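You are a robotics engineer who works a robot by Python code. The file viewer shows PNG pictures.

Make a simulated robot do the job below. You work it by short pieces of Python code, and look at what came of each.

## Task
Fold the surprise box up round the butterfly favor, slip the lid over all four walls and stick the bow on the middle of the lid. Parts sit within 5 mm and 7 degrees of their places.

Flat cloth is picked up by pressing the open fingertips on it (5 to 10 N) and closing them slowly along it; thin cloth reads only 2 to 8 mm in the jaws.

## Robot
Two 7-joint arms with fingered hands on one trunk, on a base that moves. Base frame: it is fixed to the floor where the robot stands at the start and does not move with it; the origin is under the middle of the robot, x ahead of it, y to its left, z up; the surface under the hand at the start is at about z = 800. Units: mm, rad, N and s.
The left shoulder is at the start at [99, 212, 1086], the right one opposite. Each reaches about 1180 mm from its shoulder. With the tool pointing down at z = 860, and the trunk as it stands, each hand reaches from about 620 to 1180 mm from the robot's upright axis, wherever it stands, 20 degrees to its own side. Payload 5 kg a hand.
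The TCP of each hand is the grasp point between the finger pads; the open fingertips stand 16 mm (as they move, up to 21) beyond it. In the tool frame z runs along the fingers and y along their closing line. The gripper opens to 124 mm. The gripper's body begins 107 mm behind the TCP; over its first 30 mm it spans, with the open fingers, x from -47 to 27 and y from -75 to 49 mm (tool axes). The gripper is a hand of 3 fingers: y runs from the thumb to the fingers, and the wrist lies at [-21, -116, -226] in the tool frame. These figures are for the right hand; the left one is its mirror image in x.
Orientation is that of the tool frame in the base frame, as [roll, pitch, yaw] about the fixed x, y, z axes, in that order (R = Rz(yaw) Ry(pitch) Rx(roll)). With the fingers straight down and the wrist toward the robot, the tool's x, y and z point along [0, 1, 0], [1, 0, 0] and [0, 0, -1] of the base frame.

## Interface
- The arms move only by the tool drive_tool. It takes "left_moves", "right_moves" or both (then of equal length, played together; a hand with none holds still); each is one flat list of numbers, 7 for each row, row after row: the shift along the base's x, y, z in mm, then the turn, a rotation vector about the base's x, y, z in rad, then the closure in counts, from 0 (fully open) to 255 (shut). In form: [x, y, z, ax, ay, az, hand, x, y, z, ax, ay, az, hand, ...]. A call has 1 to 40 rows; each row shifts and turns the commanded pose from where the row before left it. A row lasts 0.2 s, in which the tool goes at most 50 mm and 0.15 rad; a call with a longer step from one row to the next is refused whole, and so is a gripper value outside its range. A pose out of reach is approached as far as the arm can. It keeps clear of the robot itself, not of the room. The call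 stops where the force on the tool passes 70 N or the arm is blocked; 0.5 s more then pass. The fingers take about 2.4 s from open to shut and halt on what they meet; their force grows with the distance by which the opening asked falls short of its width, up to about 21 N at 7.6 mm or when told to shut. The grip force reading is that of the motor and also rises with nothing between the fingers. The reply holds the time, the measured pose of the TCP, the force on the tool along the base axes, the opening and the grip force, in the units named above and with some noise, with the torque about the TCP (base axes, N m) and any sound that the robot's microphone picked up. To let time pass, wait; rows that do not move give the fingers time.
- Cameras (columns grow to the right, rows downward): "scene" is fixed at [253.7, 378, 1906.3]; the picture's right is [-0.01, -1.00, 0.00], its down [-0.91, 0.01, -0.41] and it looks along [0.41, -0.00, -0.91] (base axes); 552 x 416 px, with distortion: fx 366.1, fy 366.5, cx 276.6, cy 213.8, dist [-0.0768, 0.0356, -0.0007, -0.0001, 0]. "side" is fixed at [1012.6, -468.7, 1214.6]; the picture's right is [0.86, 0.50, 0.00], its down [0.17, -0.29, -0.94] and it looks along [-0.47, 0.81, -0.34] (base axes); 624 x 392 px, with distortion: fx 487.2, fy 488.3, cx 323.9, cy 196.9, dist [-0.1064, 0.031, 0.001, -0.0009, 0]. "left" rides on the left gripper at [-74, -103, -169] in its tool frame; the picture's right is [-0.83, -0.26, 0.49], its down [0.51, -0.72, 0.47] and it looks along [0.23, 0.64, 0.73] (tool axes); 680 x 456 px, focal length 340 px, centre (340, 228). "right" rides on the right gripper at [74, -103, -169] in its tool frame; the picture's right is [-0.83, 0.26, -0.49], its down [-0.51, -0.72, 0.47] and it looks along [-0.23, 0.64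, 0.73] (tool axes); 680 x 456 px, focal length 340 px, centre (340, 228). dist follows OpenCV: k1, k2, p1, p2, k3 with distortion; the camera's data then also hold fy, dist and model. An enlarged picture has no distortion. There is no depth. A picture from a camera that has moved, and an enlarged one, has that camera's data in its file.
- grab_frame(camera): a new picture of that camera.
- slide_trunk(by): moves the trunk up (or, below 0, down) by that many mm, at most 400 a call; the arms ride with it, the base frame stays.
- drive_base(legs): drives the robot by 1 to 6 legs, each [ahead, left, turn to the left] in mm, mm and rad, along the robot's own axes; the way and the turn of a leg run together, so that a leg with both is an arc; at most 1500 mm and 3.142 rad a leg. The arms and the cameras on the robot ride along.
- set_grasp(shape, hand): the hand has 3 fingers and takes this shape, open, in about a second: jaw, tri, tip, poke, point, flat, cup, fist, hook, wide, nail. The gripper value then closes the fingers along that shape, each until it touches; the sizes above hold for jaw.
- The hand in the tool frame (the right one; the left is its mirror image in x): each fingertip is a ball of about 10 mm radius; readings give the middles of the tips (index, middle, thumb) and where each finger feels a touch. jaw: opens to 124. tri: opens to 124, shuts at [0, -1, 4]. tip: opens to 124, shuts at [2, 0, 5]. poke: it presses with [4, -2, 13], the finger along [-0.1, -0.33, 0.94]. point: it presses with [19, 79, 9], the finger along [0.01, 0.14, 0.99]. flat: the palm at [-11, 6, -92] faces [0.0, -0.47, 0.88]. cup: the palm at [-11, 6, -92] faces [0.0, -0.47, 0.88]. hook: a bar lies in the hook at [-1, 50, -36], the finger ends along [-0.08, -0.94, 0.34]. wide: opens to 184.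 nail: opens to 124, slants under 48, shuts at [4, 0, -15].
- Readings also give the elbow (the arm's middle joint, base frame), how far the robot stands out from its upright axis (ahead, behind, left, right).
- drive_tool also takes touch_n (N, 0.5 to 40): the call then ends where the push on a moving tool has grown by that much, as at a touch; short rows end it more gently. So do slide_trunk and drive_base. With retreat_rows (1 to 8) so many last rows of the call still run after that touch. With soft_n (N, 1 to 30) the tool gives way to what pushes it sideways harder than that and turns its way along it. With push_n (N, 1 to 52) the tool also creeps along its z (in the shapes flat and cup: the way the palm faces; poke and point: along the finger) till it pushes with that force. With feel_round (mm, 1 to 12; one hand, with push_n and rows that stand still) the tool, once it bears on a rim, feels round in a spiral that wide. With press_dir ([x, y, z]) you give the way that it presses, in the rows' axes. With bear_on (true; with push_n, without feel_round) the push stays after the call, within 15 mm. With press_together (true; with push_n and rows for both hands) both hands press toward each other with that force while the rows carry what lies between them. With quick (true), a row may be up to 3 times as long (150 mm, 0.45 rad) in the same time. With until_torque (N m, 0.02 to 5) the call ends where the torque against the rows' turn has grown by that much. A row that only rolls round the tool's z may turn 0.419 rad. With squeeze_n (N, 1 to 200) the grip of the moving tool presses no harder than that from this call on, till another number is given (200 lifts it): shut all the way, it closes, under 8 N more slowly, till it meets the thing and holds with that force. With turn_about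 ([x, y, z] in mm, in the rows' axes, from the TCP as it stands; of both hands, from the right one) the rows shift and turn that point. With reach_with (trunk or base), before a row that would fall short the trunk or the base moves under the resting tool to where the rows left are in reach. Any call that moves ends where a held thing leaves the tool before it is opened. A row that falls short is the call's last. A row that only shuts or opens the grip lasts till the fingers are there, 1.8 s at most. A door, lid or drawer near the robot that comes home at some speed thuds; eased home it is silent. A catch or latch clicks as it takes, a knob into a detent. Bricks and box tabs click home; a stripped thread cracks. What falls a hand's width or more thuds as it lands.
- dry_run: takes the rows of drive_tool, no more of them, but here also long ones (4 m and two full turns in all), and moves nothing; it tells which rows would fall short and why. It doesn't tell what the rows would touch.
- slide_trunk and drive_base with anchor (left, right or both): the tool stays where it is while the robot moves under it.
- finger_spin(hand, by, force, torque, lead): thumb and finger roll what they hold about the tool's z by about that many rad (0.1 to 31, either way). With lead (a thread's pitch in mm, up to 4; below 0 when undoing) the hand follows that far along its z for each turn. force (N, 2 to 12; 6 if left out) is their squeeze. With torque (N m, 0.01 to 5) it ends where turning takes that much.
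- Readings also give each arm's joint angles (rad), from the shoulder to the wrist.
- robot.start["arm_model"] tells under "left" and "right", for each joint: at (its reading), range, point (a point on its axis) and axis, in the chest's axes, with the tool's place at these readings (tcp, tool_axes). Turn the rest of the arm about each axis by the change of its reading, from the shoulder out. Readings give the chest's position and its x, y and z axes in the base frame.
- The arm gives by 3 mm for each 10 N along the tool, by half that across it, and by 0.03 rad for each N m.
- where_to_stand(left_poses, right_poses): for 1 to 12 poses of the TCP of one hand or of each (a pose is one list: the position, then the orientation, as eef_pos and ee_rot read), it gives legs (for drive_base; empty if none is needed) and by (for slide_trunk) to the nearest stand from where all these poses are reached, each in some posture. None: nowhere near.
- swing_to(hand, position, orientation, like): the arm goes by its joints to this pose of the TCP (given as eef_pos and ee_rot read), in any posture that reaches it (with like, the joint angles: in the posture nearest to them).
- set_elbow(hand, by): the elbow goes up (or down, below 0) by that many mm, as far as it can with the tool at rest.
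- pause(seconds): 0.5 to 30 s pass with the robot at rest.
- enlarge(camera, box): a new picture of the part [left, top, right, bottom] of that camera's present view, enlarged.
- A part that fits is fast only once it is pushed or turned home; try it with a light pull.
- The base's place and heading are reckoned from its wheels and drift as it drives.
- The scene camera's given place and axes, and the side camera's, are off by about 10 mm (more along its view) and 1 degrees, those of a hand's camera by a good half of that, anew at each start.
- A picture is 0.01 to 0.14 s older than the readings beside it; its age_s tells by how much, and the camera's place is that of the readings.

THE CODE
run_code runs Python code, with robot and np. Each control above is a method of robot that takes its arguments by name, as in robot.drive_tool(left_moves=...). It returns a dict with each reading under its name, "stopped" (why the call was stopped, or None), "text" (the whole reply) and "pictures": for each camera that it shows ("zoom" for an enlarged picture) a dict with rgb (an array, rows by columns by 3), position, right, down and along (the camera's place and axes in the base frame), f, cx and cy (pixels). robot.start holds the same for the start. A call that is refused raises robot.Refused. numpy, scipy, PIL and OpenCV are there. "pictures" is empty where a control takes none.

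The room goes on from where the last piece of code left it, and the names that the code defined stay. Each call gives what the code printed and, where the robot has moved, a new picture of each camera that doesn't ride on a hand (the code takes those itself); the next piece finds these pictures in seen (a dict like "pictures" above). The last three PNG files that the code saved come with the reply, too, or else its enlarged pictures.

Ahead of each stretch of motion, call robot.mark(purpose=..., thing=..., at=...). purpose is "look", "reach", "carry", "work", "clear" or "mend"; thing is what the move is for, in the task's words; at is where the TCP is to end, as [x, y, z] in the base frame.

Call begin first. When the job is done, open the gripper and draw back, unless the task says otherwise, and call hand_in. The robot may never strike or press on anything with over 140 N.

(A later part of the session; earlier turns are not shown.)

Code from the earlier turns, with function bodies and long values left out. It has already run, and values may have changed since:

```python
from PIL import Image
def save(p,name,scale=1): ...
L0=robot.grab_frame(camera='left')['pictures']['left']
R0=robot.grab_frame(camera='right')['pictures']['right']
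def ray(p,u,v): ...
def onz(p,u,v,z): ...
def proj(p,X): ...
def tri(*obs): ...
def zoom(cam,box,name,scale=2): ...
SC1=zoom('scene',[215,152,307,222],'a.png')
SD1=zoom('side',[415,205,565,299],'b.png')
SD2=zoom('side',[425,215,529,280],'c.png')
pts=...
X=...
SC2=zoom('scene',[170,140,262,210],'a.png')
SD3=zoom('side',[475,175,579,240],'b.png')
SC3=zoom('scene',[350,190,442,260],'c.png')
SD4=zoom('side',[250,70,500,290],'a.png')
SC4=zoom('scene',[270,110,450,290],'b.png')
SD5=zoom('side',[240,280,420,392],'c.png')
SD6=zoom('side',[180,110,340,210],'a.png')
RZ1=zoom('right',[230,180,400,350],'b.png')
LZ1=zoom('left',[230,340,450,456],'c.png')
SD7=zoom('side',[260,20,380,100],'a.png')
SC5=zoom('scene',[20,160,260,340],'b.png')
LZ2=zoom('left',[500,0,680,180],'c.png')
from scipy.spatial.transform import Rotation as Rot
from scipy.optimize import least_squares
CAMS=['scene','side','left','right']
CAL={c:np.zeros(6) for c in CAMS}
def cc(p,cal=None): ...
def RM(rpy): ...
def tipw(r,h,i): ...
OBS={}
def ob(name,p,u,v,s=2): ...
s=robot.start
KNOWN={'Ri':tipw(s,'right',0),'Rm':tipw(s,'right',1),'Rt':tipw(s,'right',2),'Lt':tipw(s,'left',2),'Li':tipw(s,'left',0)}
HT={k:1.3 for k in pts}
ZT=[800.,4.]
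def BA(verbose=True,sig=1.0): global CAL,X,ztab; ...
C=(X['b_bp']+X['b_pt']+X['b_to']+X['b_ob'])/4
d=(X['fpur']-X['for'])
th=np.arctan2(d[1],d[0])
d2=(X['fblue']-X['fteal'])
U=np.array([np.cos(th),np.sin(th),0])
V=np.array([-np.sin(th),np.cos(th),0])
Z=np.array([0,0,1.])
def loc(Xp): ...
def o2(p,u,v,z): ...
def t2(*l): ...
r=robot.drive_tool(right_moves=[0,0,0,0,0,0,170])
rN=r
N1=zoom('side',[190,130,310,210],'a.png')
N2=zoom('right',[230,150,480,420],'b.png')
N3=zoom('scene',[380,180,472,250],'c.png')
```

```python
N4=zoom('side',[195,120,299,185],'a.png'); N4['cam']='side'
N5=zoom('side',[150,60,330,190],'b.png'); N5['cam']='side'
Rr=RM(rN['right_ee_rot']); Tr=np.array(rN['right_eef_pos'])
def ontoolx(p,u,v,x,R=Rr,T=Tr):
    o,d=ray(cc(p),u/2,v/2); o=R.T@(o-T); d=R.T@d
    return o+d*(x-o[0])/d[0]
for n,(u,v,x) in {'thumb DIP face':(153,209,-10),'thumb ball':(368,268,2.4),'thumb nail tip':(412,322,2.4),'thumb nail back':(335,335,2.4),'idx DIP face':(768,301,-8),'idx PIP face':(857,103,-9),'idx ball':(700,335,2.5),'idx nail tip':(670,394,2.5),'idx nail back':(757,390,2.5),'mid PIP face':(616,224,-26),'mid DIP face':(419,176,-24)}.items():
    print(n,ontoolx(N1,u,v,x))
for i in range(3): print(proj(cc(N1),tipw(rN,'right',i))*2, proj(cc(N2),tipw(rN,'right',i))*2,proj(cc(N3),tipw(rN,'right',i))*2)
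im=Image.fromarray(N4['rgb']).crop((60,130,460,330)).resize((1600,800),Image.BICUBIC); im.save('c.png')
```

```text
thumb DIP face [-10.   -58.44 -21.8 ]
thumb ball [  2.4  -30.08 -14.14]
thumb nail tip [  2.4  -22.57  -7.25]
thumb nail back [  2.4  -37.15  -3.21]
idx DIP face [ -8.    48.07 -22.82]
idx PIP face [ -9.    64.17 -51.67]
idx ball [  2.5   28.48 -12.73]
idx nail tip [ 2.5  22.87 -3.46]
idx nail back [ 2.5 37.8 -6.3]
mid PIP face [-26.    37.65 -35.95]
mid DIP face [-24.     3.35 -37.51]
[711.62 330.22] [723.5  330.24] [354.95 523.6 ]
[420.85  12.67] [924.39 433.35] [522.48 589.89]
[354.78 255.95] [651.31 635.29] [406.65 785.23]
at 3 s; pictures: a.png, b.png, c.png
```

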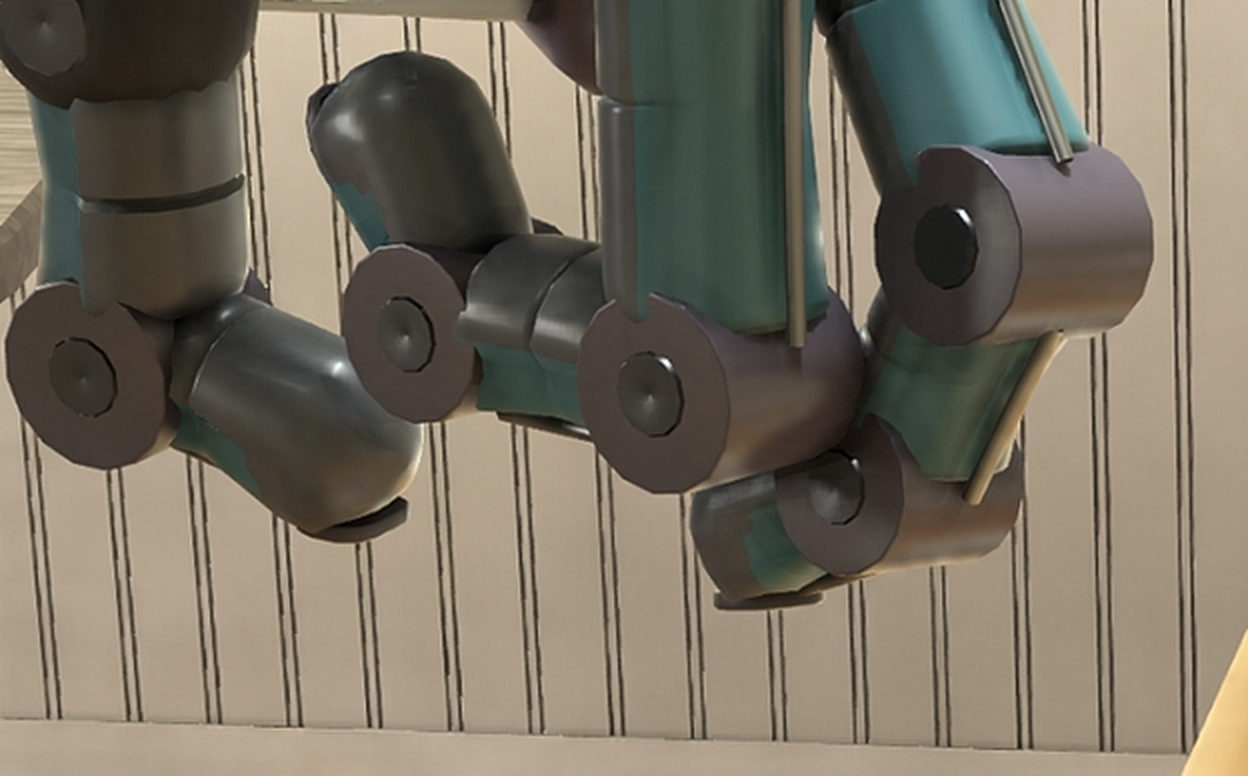

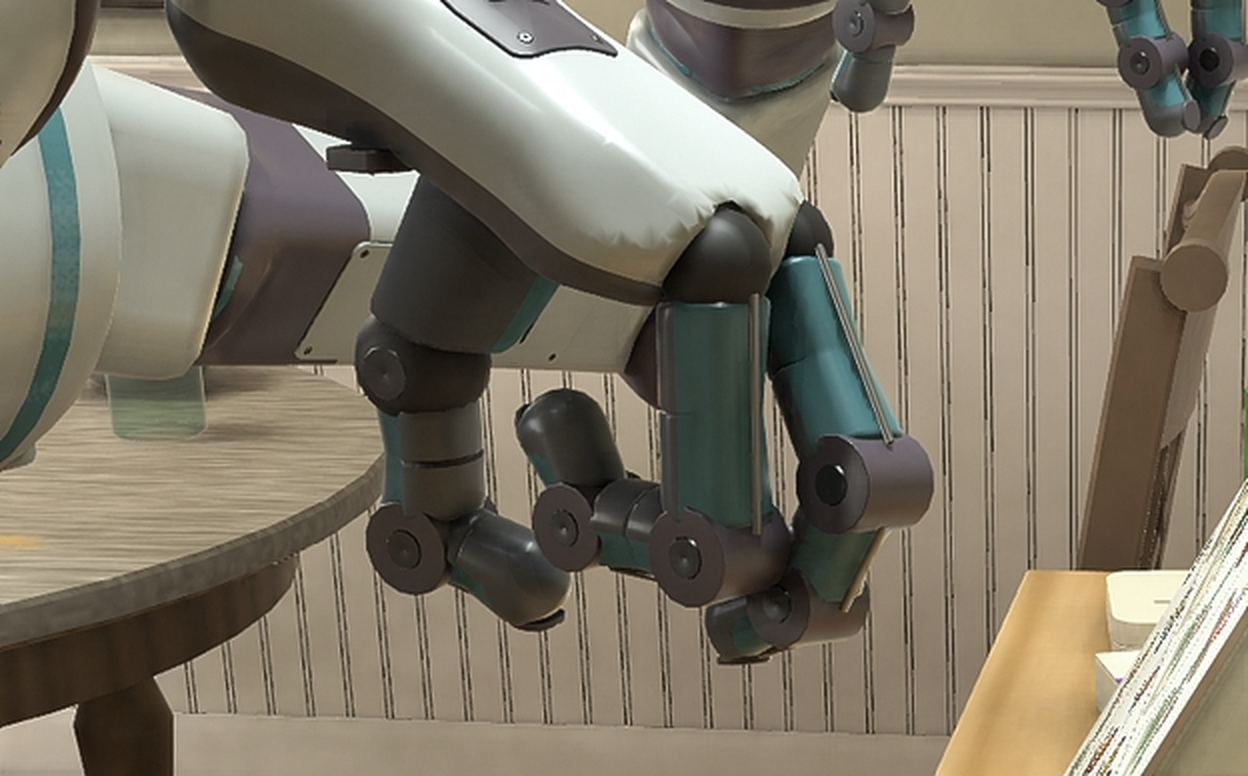

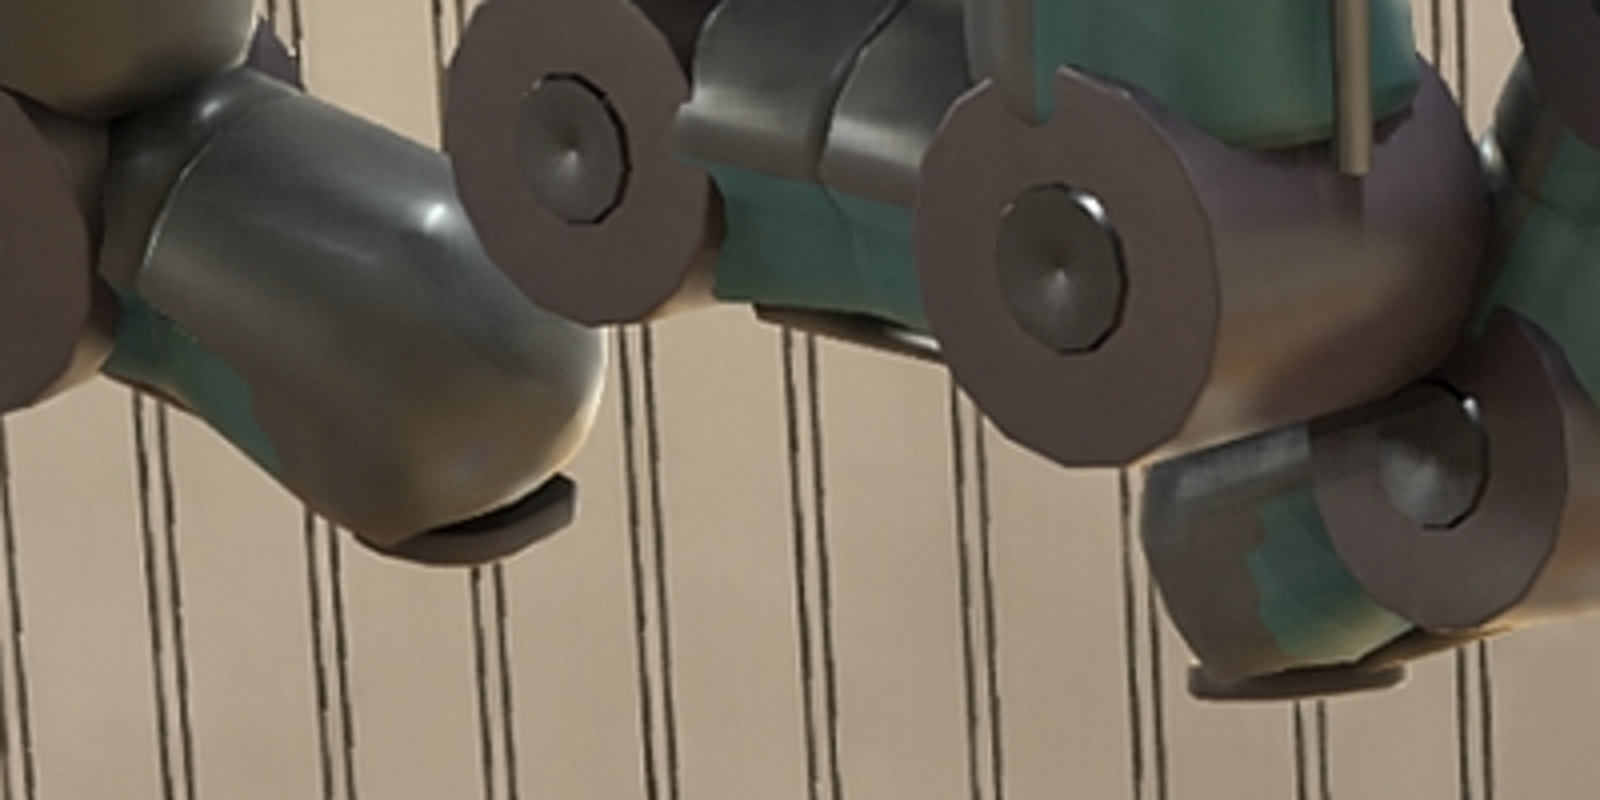

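```python
AM=robot.start['arm_model']
def fk(h,q,cp,cR):
    m=AM[h]; R=np.eye(3); t=np.zeros(3); P=[];A=[]
    for i in range(7):
        p=np.array(m['point'][i]); a=np.array(m['axis'][i]); a=a/np.linalg.norm(a)
        P.append(cp+cR@(R@p+t)); A.append(cR@R@a)
        Ri=Rot.from_rotvec(a*(q[i]-m['at'][i])).as_matrix()
        t=R@(p-Ri@p)+t; R=R@Ri
    return cp+cR@(R@np.array(m['tcp'])+t), cR@R@np.array(m['tool_axes']).T, np.array(P), np.array(A)
def chest(r): return np.array(r['chest position']), np.array(r['chest axes']).T
for h in ('left','right'):
    T,R,Pj,Aj=fk(h,r[h+'_joint angles'],*chest(r)); print(T,r[h+'_eef_pos'],r[h+'_elbow']); print(Pj); print([ (R.T@(p-T)).round() for p in Pj[4:]], R.T@Aj[6])
def W(u,v,z): return np.array([*(C+U*u+V*v)[:2],z])
def HR(psi,beta=0,gam=0):
    # heading psi of tool y in box frame (deg), beta: wrist goes forward over the TCP, gam: lean toward tool +x
    a=th+np.radians(psi); y=np.array([np.cos(a),np.sin(a),0]); z=-Z; x=np.cross(y,z)
    R=np.array([x,y,z]).T
    return R@Rot.from_euler('x',np.radians(beta)).as_matrix()@Rot.from_euler('y',-np.radians(gam)).as_matrix()
print(HR(0,20)@np.array([0,0,-1.]), HR(0,0,20)@np.array([0,0,-1.]),HR(0))
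WL=zoom('side',[440,60,624,260],'a.png'); WL['cam']='side'
WS=zoom('scene',[200,90,340,195],'b.png'); WS['cam']='scene'
AS=zoom('scene',[110,250,330,416],'c.png'); AS['cam']='scene'
```

```text
[ 423.59  484.01 1108.83] [422.7, 483.7, 1108.4] [93.7, 678.1, 983.6]
[[  99.15  128.1  1086.6 ]
 [  99.15  211.9  1086.6 ]
 [  91.22  350.23 1048.89]
 [  93.22  681.66  989.07]
 [ 170.34  646.58 1107.73]
 [ 307.72  505.33 1334.38]
 [ 340.84  505.33 1290.37]]
[array([ 163., -253.,    1.]), array([  21., -116., -226.]), array([  21.,  -83., -182.])] [ 0.  -0.6 -0.8]
[ 600.84   25.36 1025.79] [600.4, 25.4, 1025.7] [540.8, -399.1, 1076.5]
[[  99.15 -127.8  1086.6 ]
 [  99.15 -211.5  1086.6 ]
 [ 227.02 -276.3  1078.93]
 [ 540.64 -398.85 1076.65]
 [ 546.43 -266.74 1137.94]
 [ 484.9     4.48 1251.28]
 [ 518.06    4.4  1207.3 ]]
[array([-292.,  -54., -112.]), array([ -21., -116., -226.]), array([ -21.,  -83., -182.])] [0.  0.6 0.8]
[0.31 0.14 0.94] [-0.14  0.31  0.94] [[-0.42  0.91  0.  ]
 [ 0.91  0.42  0.  ]
 [ 0.    0.   -1.  ]]
at 3 s; pictures: a.png, b.png, c.png
```

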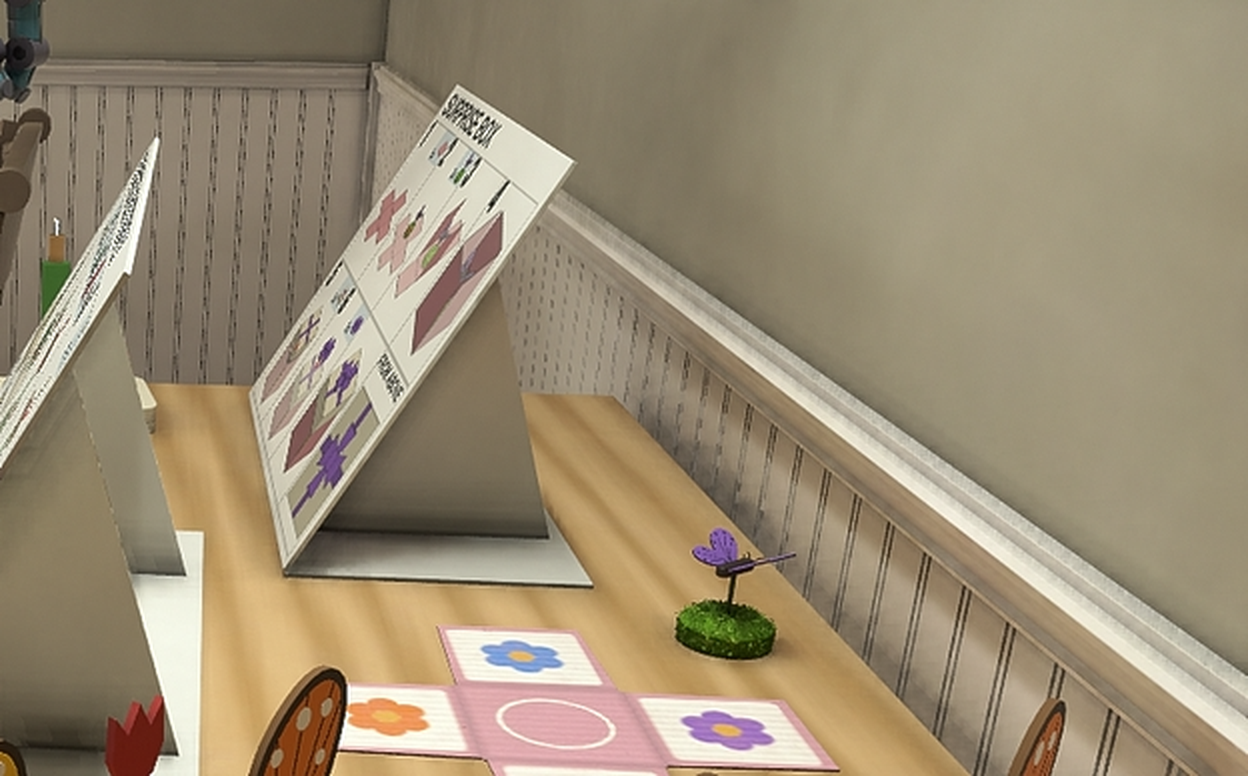

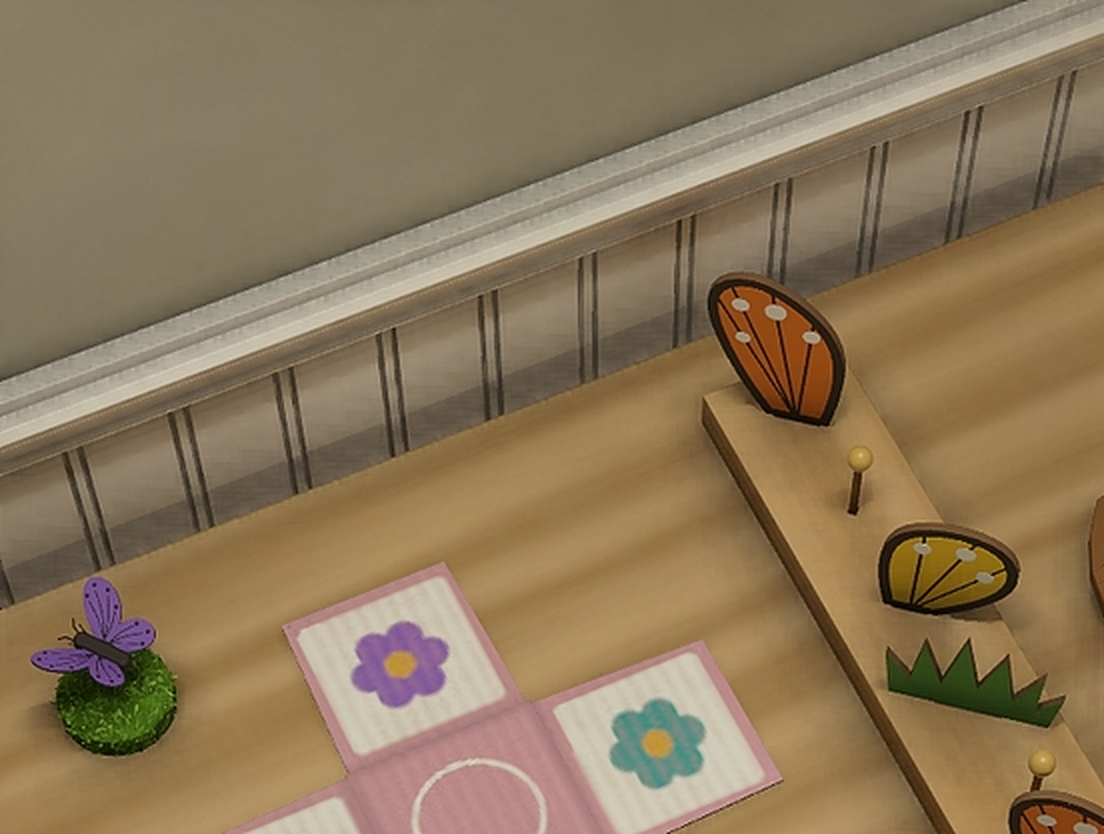

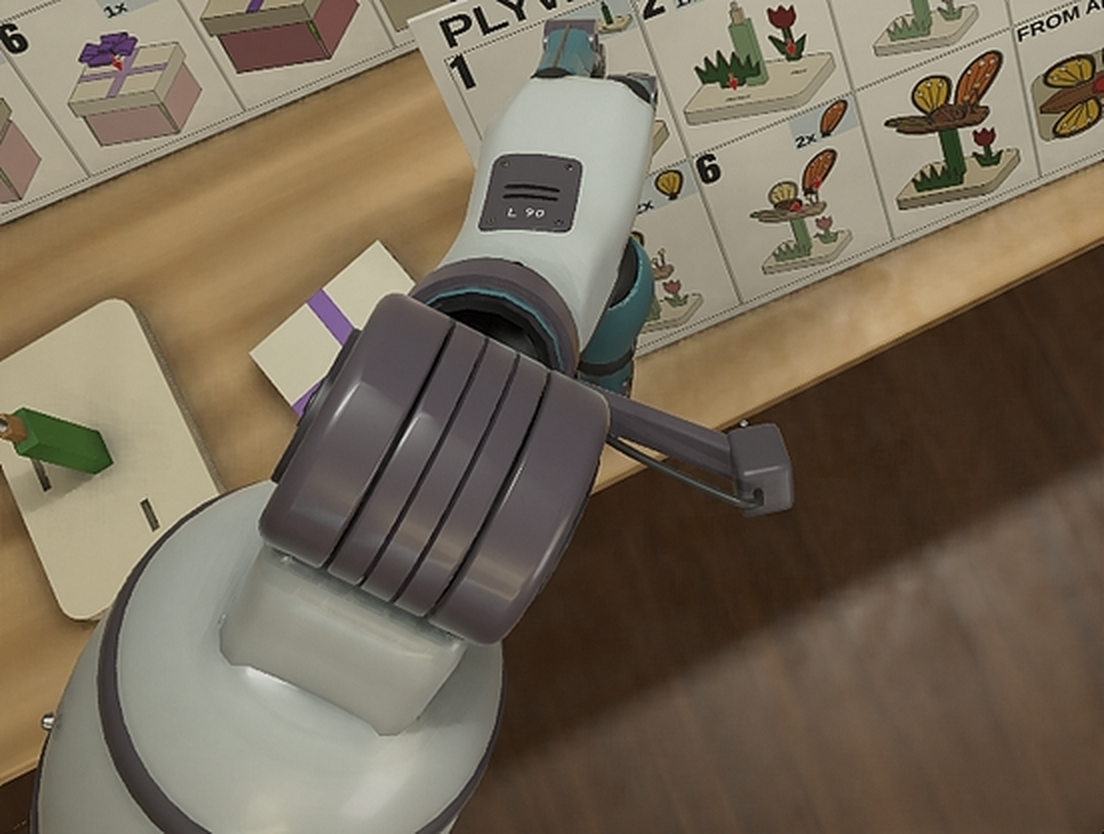

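```python
def plane(p,a,b):
    o,d1=ray(cc(p),a[0]/2,a[1]/2); _,d2=ray(cc(p),b[0]/2,b[1]/2); n=np.cross(d1,d2); return n/np.linalg.norm(n),o
n1,o1=plane(WS,(0,380),(1020,0)); n2,o2_=plane(WL,(555,195),(1247,655))
for v in (-200,0,200):
    Xp=np.linalg.solve(np.array([n1,n2,V]),[n1@o1,n2@o2_,V@C+v]); print('rail top',loc(Xp))
# obstacles as point clouds in world
def quad(a,b,c,d,step=8):
    a,b,c,d=map(np.array,(a,b,c,d)); n=int(max(np.linalg.norm(b-a),np.linalg.norm(c-d))/step)+2; m=int(max(np.linalg.norm(d-a),np.linalg.norm(c-b))/step)+2
    s,t=np.meshgrid(np.linspace(0,1,n),np.linspace(0,1,m)); s=s.ravel()[:,None];t=t.ravel()[:,None]
    return (1-t)*((1-s)*a+s*b)+t*((1-s)*d+s*c)
def boxpts(u0,u1,v0,v1,z0,z1):
    return np.vstack([quad((u0,v0,z1),(u1,v0,z1),(u1,v1,z1),(u0,v1,z1)),quad((u0,v0,z0),(u1,v0,z0),(u1,v0,z1),(u0,v0,z1)),quad((u0,v1,z0),(u1,v1,z0),(u1,v1,z1),(u0,v1,z1)),quad((u0,v0,z0),(u0,v1,z0),(u0,v1,z1),(u0,v0,z1)),quad((u1,v0,z0),(u1,v1,z0),(u1,v1,z1),(u1,v0,z1))])
OB={'ply':np.vstack([quad((-383,-131,803),(-363,286,803),(-211,277,1067),(-231,-140,1067)),quad((-375,-55,803),(-197,-55,803),(-255,-55,1020),(-256,-55,1020)),quad((-365,200,803),(-186,200,803),(-243,200,1020),(-244,200,1020))]),
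 'sur':np.vstack([quad((-124,204,803),(-120,622,803),(30,621,1067),(27,203,1067)),quad((-120,285,803),(62,285,803),(0,285,1020),(-1,285,1020))]),
 'rack':np.vstack([boxpts(-310,150,-248,-175,801,822),boxpts(95,145,-250,-180,821,925),boxpts(-15,20,-250,-180,821,890),boxpts(-70,-30,-255,-175,821,875),boxpts(55,68,-223,-209,821,870),boxpts(-116,-102,-219,-205,821,870),boxpts(-185,-135,-245,-175,821,920),boxpts(-235,-205,-235,-185,821,905),boxpts(-295,-255,-255,-180,821,890)]),
 'stem':boxpts(-300,-260,560,600,801,975),
 'wall':quad((235,-700,780),(235,700,780),(235,700,1600),(235,-700,1600),15)}
from scipy.spatial import cKDTree
def toW(Pl): return np.c_[C[0]+Pl[:,0]*U[0]+Pl[:,1]*V[0],C[1]+Pl[:,0]*U[1]+Pl[:,1]*V[1],Pl[:,2]]
TREES={k:cKDTree(toW(v)) for k,v in OB.items()}
def seg(a,b,r0,r1,n): return [(np.array(a)+(np.array(b)-np.array(a))*t,r0+(r1-r0)*t) for t in np.linspace(0,1,n)]
def handsph(h,T,R,shape='nail'):
    m=np.array([1 if h=='right' else -1,1,1.])
    S=seg((-21,-116,-226),(-21,-83,-182),58,42,3)+seg((-21,-83,-182),(-8,15,-118),40,34,5)+seg((-10,-45,-125),(2,-58,-75),26,17,3)+[((74,-103,-169),22)]+seg((10,-83,-182),(74,-103,-169),10,10,4)
    if shape=='nail': S+=seg((2,-58,-75),(2,-58,-22),14,14,4)+seg((2,38,-105),(2,64,-52),15,16,4)+seg((2,64,-52),(2,48,-23),16,14,3)+seg((-14,35,-100),(-14,38,-36),15,16,4)+[((-14,3,-37),14)]
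    elif shape=='jaw': S+=seg((0,-58,-75),(0,-70,-20),14,14,4)+seg((-4,38,-105),(-4,74,-50),24,26,4)+seg((-4,74,-50),(-4,74,-20),26,24,3)
    return [(T+R@(np.array(p)*m),r) for p,r in S]
def armsph(Pj):
    return seg(Pj[1],Pj[3],75,72,8)+seg(Pj[3],Pj[4],70,66,3)+seg(Pj[4],Pj[5]+(Pj[4]-Pj[5])*0.38,66,70,4)+seg(Pj[5]+(Pj[4]-Pj[5])*0.38,Pj[5],70,48,4)
def clear(S):
    Pp=np.array([p for p,r in S]); rr=np.array([r for p,r in S])
    return {k:float((t.query(Pp)[0]-rr).min().round()) for k,t in TREES.items()}
def sphdist(S1,S2):
    P1=np.array([p for p,r in S1]);P2=np.array([p for p,r in S2])
    return (np.linalg.norm(P1[:,None]-P2[None],axis=2)-np.array([r for p,r in S1])[:,None]-np.array([r for p,r in S2])[None]).min()
def ik(h,T,R,cp,cR,q0,it=60,elb=0):
    q=np.array(q0,float); rg=np.array(AM[h]['range'])
    for _ in range(it):
        t,Rm,Pj,Aj=fk(h,q,cp,cR)
        e=np.r_[(T-t)/300,Rot.from_matrix(R@Rm.T).as_rotvec()]
        J=np.vstack([np.cross(Aj,t-Pj).T/300,Aj.T])
        dq=J.T@np.linalg.solve(J@J.T+1e-4*np.eye(6),e)
        if np.abs(dq).max()>0.3: dq*=0.3/np.abs(dq).max()
        q=np.clip(q+dq,rg[:,0],rg[:,1])
        if np.linalg.norm(e)<1e-3: break
    return q,np.linalg.norm(e)<3e-3
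def nulldir(h,q,cp,cR):
    t,Rm,Pj,Aj=fk(h,q,cp,cR); J=np.vstack([np.cross(Aj,t-Pj).T/300,Aj.T]); n=np.linalg.svd(J)[2][-1]
    dz=(np.cross(Aj[:3],Pj[3]-Pj[:3]).T@n[:3])[2]
    return n*np.sign(dz)
def scan(h,T,R,cp,cR,q0,shape='nail'):
    q,ok=ik(h,T,R,cp,cR,q0)
    if not ok: return []
    out=[]
    for sgn in (1,-1):
        qq=q.copy(); nprev=nulldir(h,qq,cp,cR)*sgn
        for k in range(14):
            Pj=fk(h,qq,cp,cR)[2]; out.append((k*sgn,Pj[3],clear(armsph(Pj)),qq.copy()))
            n=nulldir(h,qq,cp,cR); n*=np.sign(n@nprev); nprev=n
            qq,ok=ik(h,T,R,cp,cR,qq+0.2*n,it=10)
            if not ok: break
    return sorted(out,key=lambda a:a[0])
def stand(u,v,hd,dz=280,pitch=None):
    a=th+np.radians(hd); Rz=Rot.from_euler('z',a).as_matrix(); cp0,cR0=chest(robot.start)
    return W(u,v,0)+Rz@(cp0+[0,0,dz]), Rz@cR0
qL=np.array(r['left_joint angles']); qR=np.array(r['right_joint angles'])
tests={'L fav pick':('left',W(123,123,813),HR(36)),'L fav place':('left',W(0,0,815),HR(0)),'R teal':('right',W(0,-150,799),HR(90)),'R blue':('right',W(0,105,799),HR(90,10)),'R pur':('right',W(110,-60,799),HR(90)),'R or':('right',W(-110,-60,799),HR(90)),'L lid':('left',W(-297,390,815),HR(-20)),'R bow':('right',W(-320,-337,840),HR(-25))}
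for st in [(-958,-30,-25),(-800,-30,0),(-750,-150,0),(-700,-100,0)]:
    cp,cR=stand(*st); print(st)
    for n,(h,T,R) in tests.items():
        o=scan(h,T,R,cp,cR,qL if h=='left' else qR)
        if not o: print('  ',n,'no ik'); continue
        b=max(o,key=lambda a:min(a[2].values()))
        print('  ',n,'hand',min(clear(handsph(h,T,R)).values()),'best',loc(b[1]).round(),min(b[2].values()),'ok elbow z from',min([a[1][2].round() for a in o if min(a[2].values())>10],default=None),b[3])
```

```text
rail top [ 210.86 -200.    932.23]
rail top [215.15   0.   927.07]
rail top [219.43 200.   921.91]
(-958, -30, -25)
   L fav pick hand 43.0 best [-303.  171. 1329.] 66.0 ok elbow z from 1275.0 [-0.95  2.57  0.47  0.89  1.49 -0.65  1.76]
   L fav place hand 52.0 best [-305.  186. 1406.] 25.0 ok elbow z from 1349.0 [-0.76  2.54  0.37  1.42  0.73 -0.47  2.1 ]
   R teal no ik
   R blue no ik
   R pur no ik
   R or no ik
   L lid hand 77.0 best [-605.   76.  921.] 114.0 ok elbow z from 894.0 [ 0.99 -0.    1.41  1.89  0.27 -1.77 -1.26]
   R bow hand 81.0 best [-820. -144.  923.] 182.0 ok elbow z from 901.0 [ 0.72 -0.35 -0.12  1.87 -0.37 -1.33  0.01]
(-800, -30, 0)
   L fav pick no ik
   L fav place no ik
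   R teal hand -12.0 best [-375. -454. 1086.] 77.0 ok elbow z from 985.0 [ 1.44  0.52 -0.96  1.2   1.52 -1.2  -1.2 ]
   R blue hand 53.0 best [-225. -191. 1336.] 121.0 ok elbow z from 1135.0 [ 2.2  -0.06 -2.53  1.02  2.86 -0.53 -1.28]
   R pur hand 25.0 best [-281. -290. 1140.] 52.0 ok elbow z from 1100.0 [ 1.67  0.17 -1.03  0.58  1.58 -1.2  -1.43]
   R or hand 27.0 best [-337. -502. 1193.] 66.0 ok elbow z from 978.0 [ 1.77  0.65 -1.68  1.56  1.73 -0.71 -0.88]
   L lid hand 77.0 best [-610.   84.  906.] 114.0 ok elbow z from 887.0 [ 0.78 -0.27  0.96  2.11  0.36 -1.79 -1.22]
   R bow hand 81.0 best [-843. -433.  950.] 182.0 ok elbow z from 950.0 [ 0.22  0.41 -0.02  2.39 -0.04 -1.43  0.72]
(-750, -150, 0)
   L fav pick no ik
   L fav place hand 52.0 best [-236.  304. 1360.] 28.0 ok elbow z from 1302.0 [-0.89  2.56  0.74  1.8   0.47 -0.81  1.95]
   R teal hand -12.0 best [-348. -511. 1026.] 77.0 ok elbow z from 954.0 [ 1.3   0.37 -0.83  1.36  1.24 -1.25 -1.  ]
   R blue hand 53.0 best [-186. -274. 1288.] 125.0 ok elbow z from 1071.0 [ 2.08 -0.13 -2.25  0.99  2.28 -0.57 -0.81]
   R pur hand 25.0 best [-233. -403. 1135.] 52.0 ok elbow z from 1052.0 [ 1.67  0.16 -1.27  0.81  1.65 -1.03 -1.17]
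   R or hand 27.0 best [-245. -553. 1197.] 66.0 ok elbow z from 964.0 [ 1.83  0.48 -1.81  1.63  1.52 -0.6  -0.53]
   L lid hand 77.0 best [-613.   93.  889.] 114.0 ok elbow z from 889.0 [ 0.67  0.    1.02  1.98  0.62 -1.8  -1.16]
   R bow hand 81.0 best [-826. -464.  932.] 182.0 ok elbow z from 932.0 [ 0.17  0.24 -0.28  2.46 -0.37 -1.49  0.75]
(-700, -100, 0)
   L fav pick no ik
   L fav place hand 52.0 best [-186.  350. 1329.] 34.0 ok elbow z from 1268.0 [-0.97  2.57  0.84  1.91  0.44 -0.98  1.96]
   R teal hand -12.0 best [-338. -526. 1027.] 77.0 ok elbow z from 934.0 [ 1.24  0.52 -0.84  1.54  1.29 -1.23 -0.97]
   R blue hand 53.0 best [-146. -341. 1217.] 125.0 ok elbow z from 1022.0 [ 1.91  0.13 -1.86  1.28  1.59 -0.74 -0.47]
   R pur hand 25.0 best [-195. -448. 1149.] 52.0 ok elbow z from 1012.0 [ 1.7   0.36 -1.45  1.11  1.74 -0.92 -1.06]
   R or hand 27.0 best [-245. -565. 1169.] 66.0 ok elbow z from 965.0 [ 1.71  0.63 -1.69  1.79  1.36 -0.68 -0.48]
   L lid hand 77.0 best [-639.  110.  888.] 114.0 ok elbow z from 888.0 [ 0.51 -0.07  0.98  2.13  0.7  -1.76 -1.1 ]
   R bow no ik
at 3 s; pictures: none, as the robot has not moved
```

```python
OB['wall']=quad((208,-700,780),(208,700,780),(208,700,1600),(208,-700,1600),15); TREES['wall']=cKDTree(toW(OB['wall']))
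robot.mark(purpose='reach',thing='butterfly favor',at=[423,484,1378])
r=robot.slide_trunk(by=270); print(r['text'])
L1=robot.grab_frame(camera='left')['pictures']['left']; L1['cam']='left'; save(L1,'a.png',2)
R1=robot.grab_frame(camera='right')['pictures']['right']; R1['cam']='right'; save(R1,'b.png',2)
```

```text
time_s: 6.9
left_eef_pos: [424.8, 483.3, 1376.3]
left_ee_rot: [-3.14, 0.001, 1.571]
left_wrist_force: [-0.1, 0.7, -0.5]
left_moment: [0.01, -0.02, 0.02]
left_gripper_width: 123.8
left_gripper_force: 0.0
left_shape: jaw
left_fingertips: [[-8.7, 70.6, 3.7], [16.1, 71.8, 5.0], [0.0, -72.1, 1.7]]
left_joint angles: [0.393, 1.326, 0.639, 2.217, 1.499, -1.843, 0.51]
left_elbow: [66.5, 680.1, 1276.3]
right_eef_pos: [602.5, 25.4, 1292.8]
right_ee_rot: [-3.137, 0.002, 1.571]
right_wrist_force: [0.1, 0.1, 0.5]
right_moment: [-0.02, 0.03, 0.01]
right_gripper_width: 41.9
right_gripper_force: 0.0
right_shape: nail
right_fingertips: [[2.5, 30.5, -13.7], [-13.1, -4.0, -56.7], [2.4, -32.4, -15.6]]
right_joint angles: [1.607, 0.435, -1.03, 2.058, 0.958, -1.974, 1.29]
right_elbow: [464.1, -383.7, 1310.5]
trunk travel left (down, up): [-545.0, 18.0]
robot x, y, heading: [0.1, 0.6, 0.001]
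stands out: [684.0, 260.0, 768.0, 473.0]
chest position: [2.2, 0.6, 1366.0]
chest axes: [[0.9809, -0.0002, -0.1947], [0.0001, 1.0, -0.0001], [0.1947, 0.0001, 0.9809]]
at 7 s; pictures: scene, side, a.png, b.png
```

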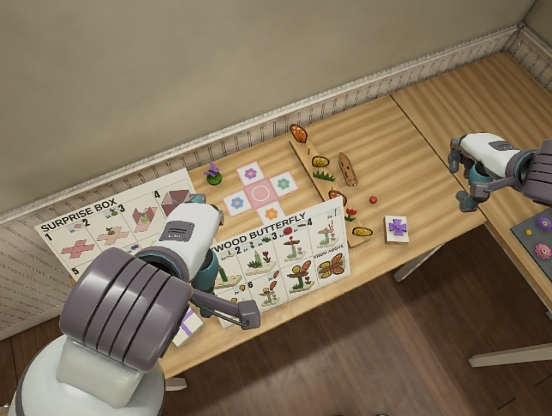

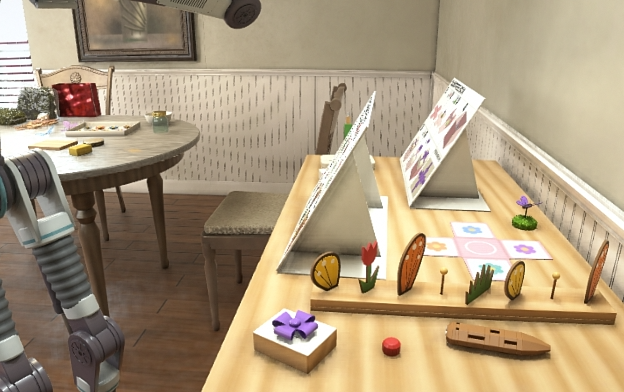

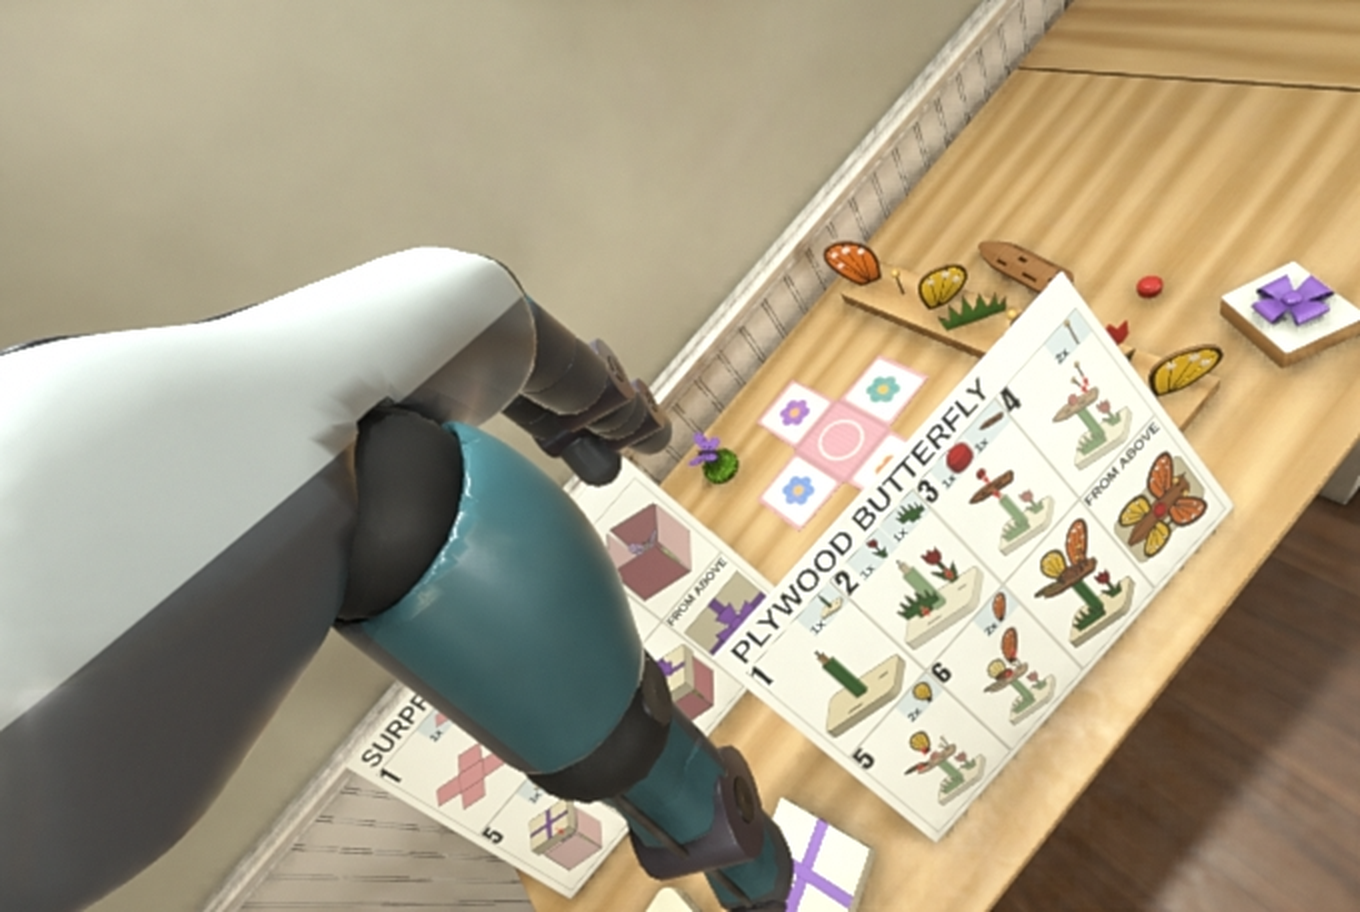

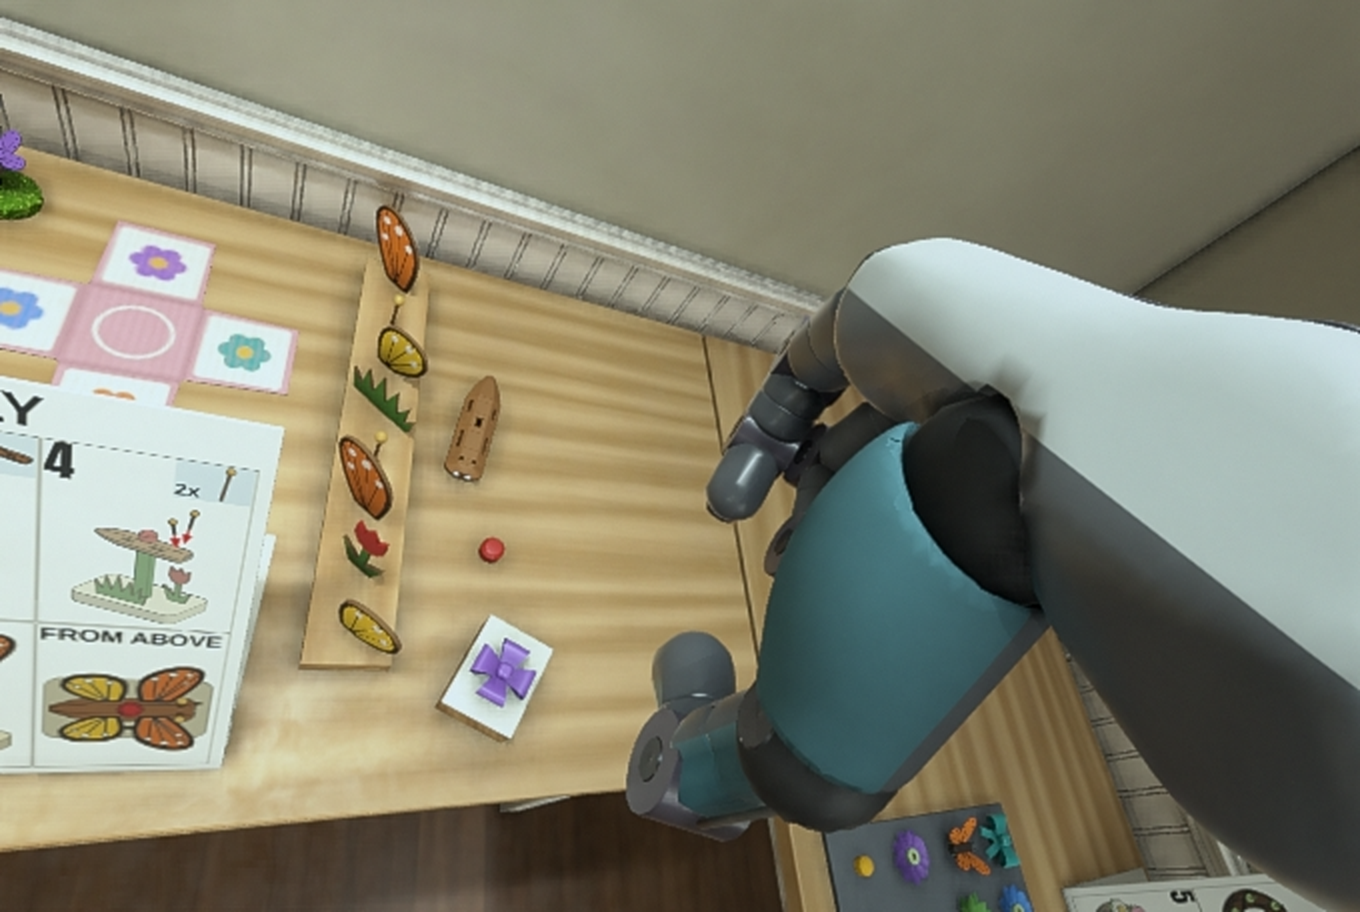

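```python
def zm(cam,box,name,scale=2):
    p=zoom(cam,box,name,scale); p['cam']=cam; return p
rT=r
L2=zm('left',[330,110,540,270],'a.png')
R2=zm('right',[0,90,230,244],'b.png')
L3=zm('left',[340,345,506,456],'c.png')
```

```text
at 7 s; pictures: a.png, b.png, c.png
```

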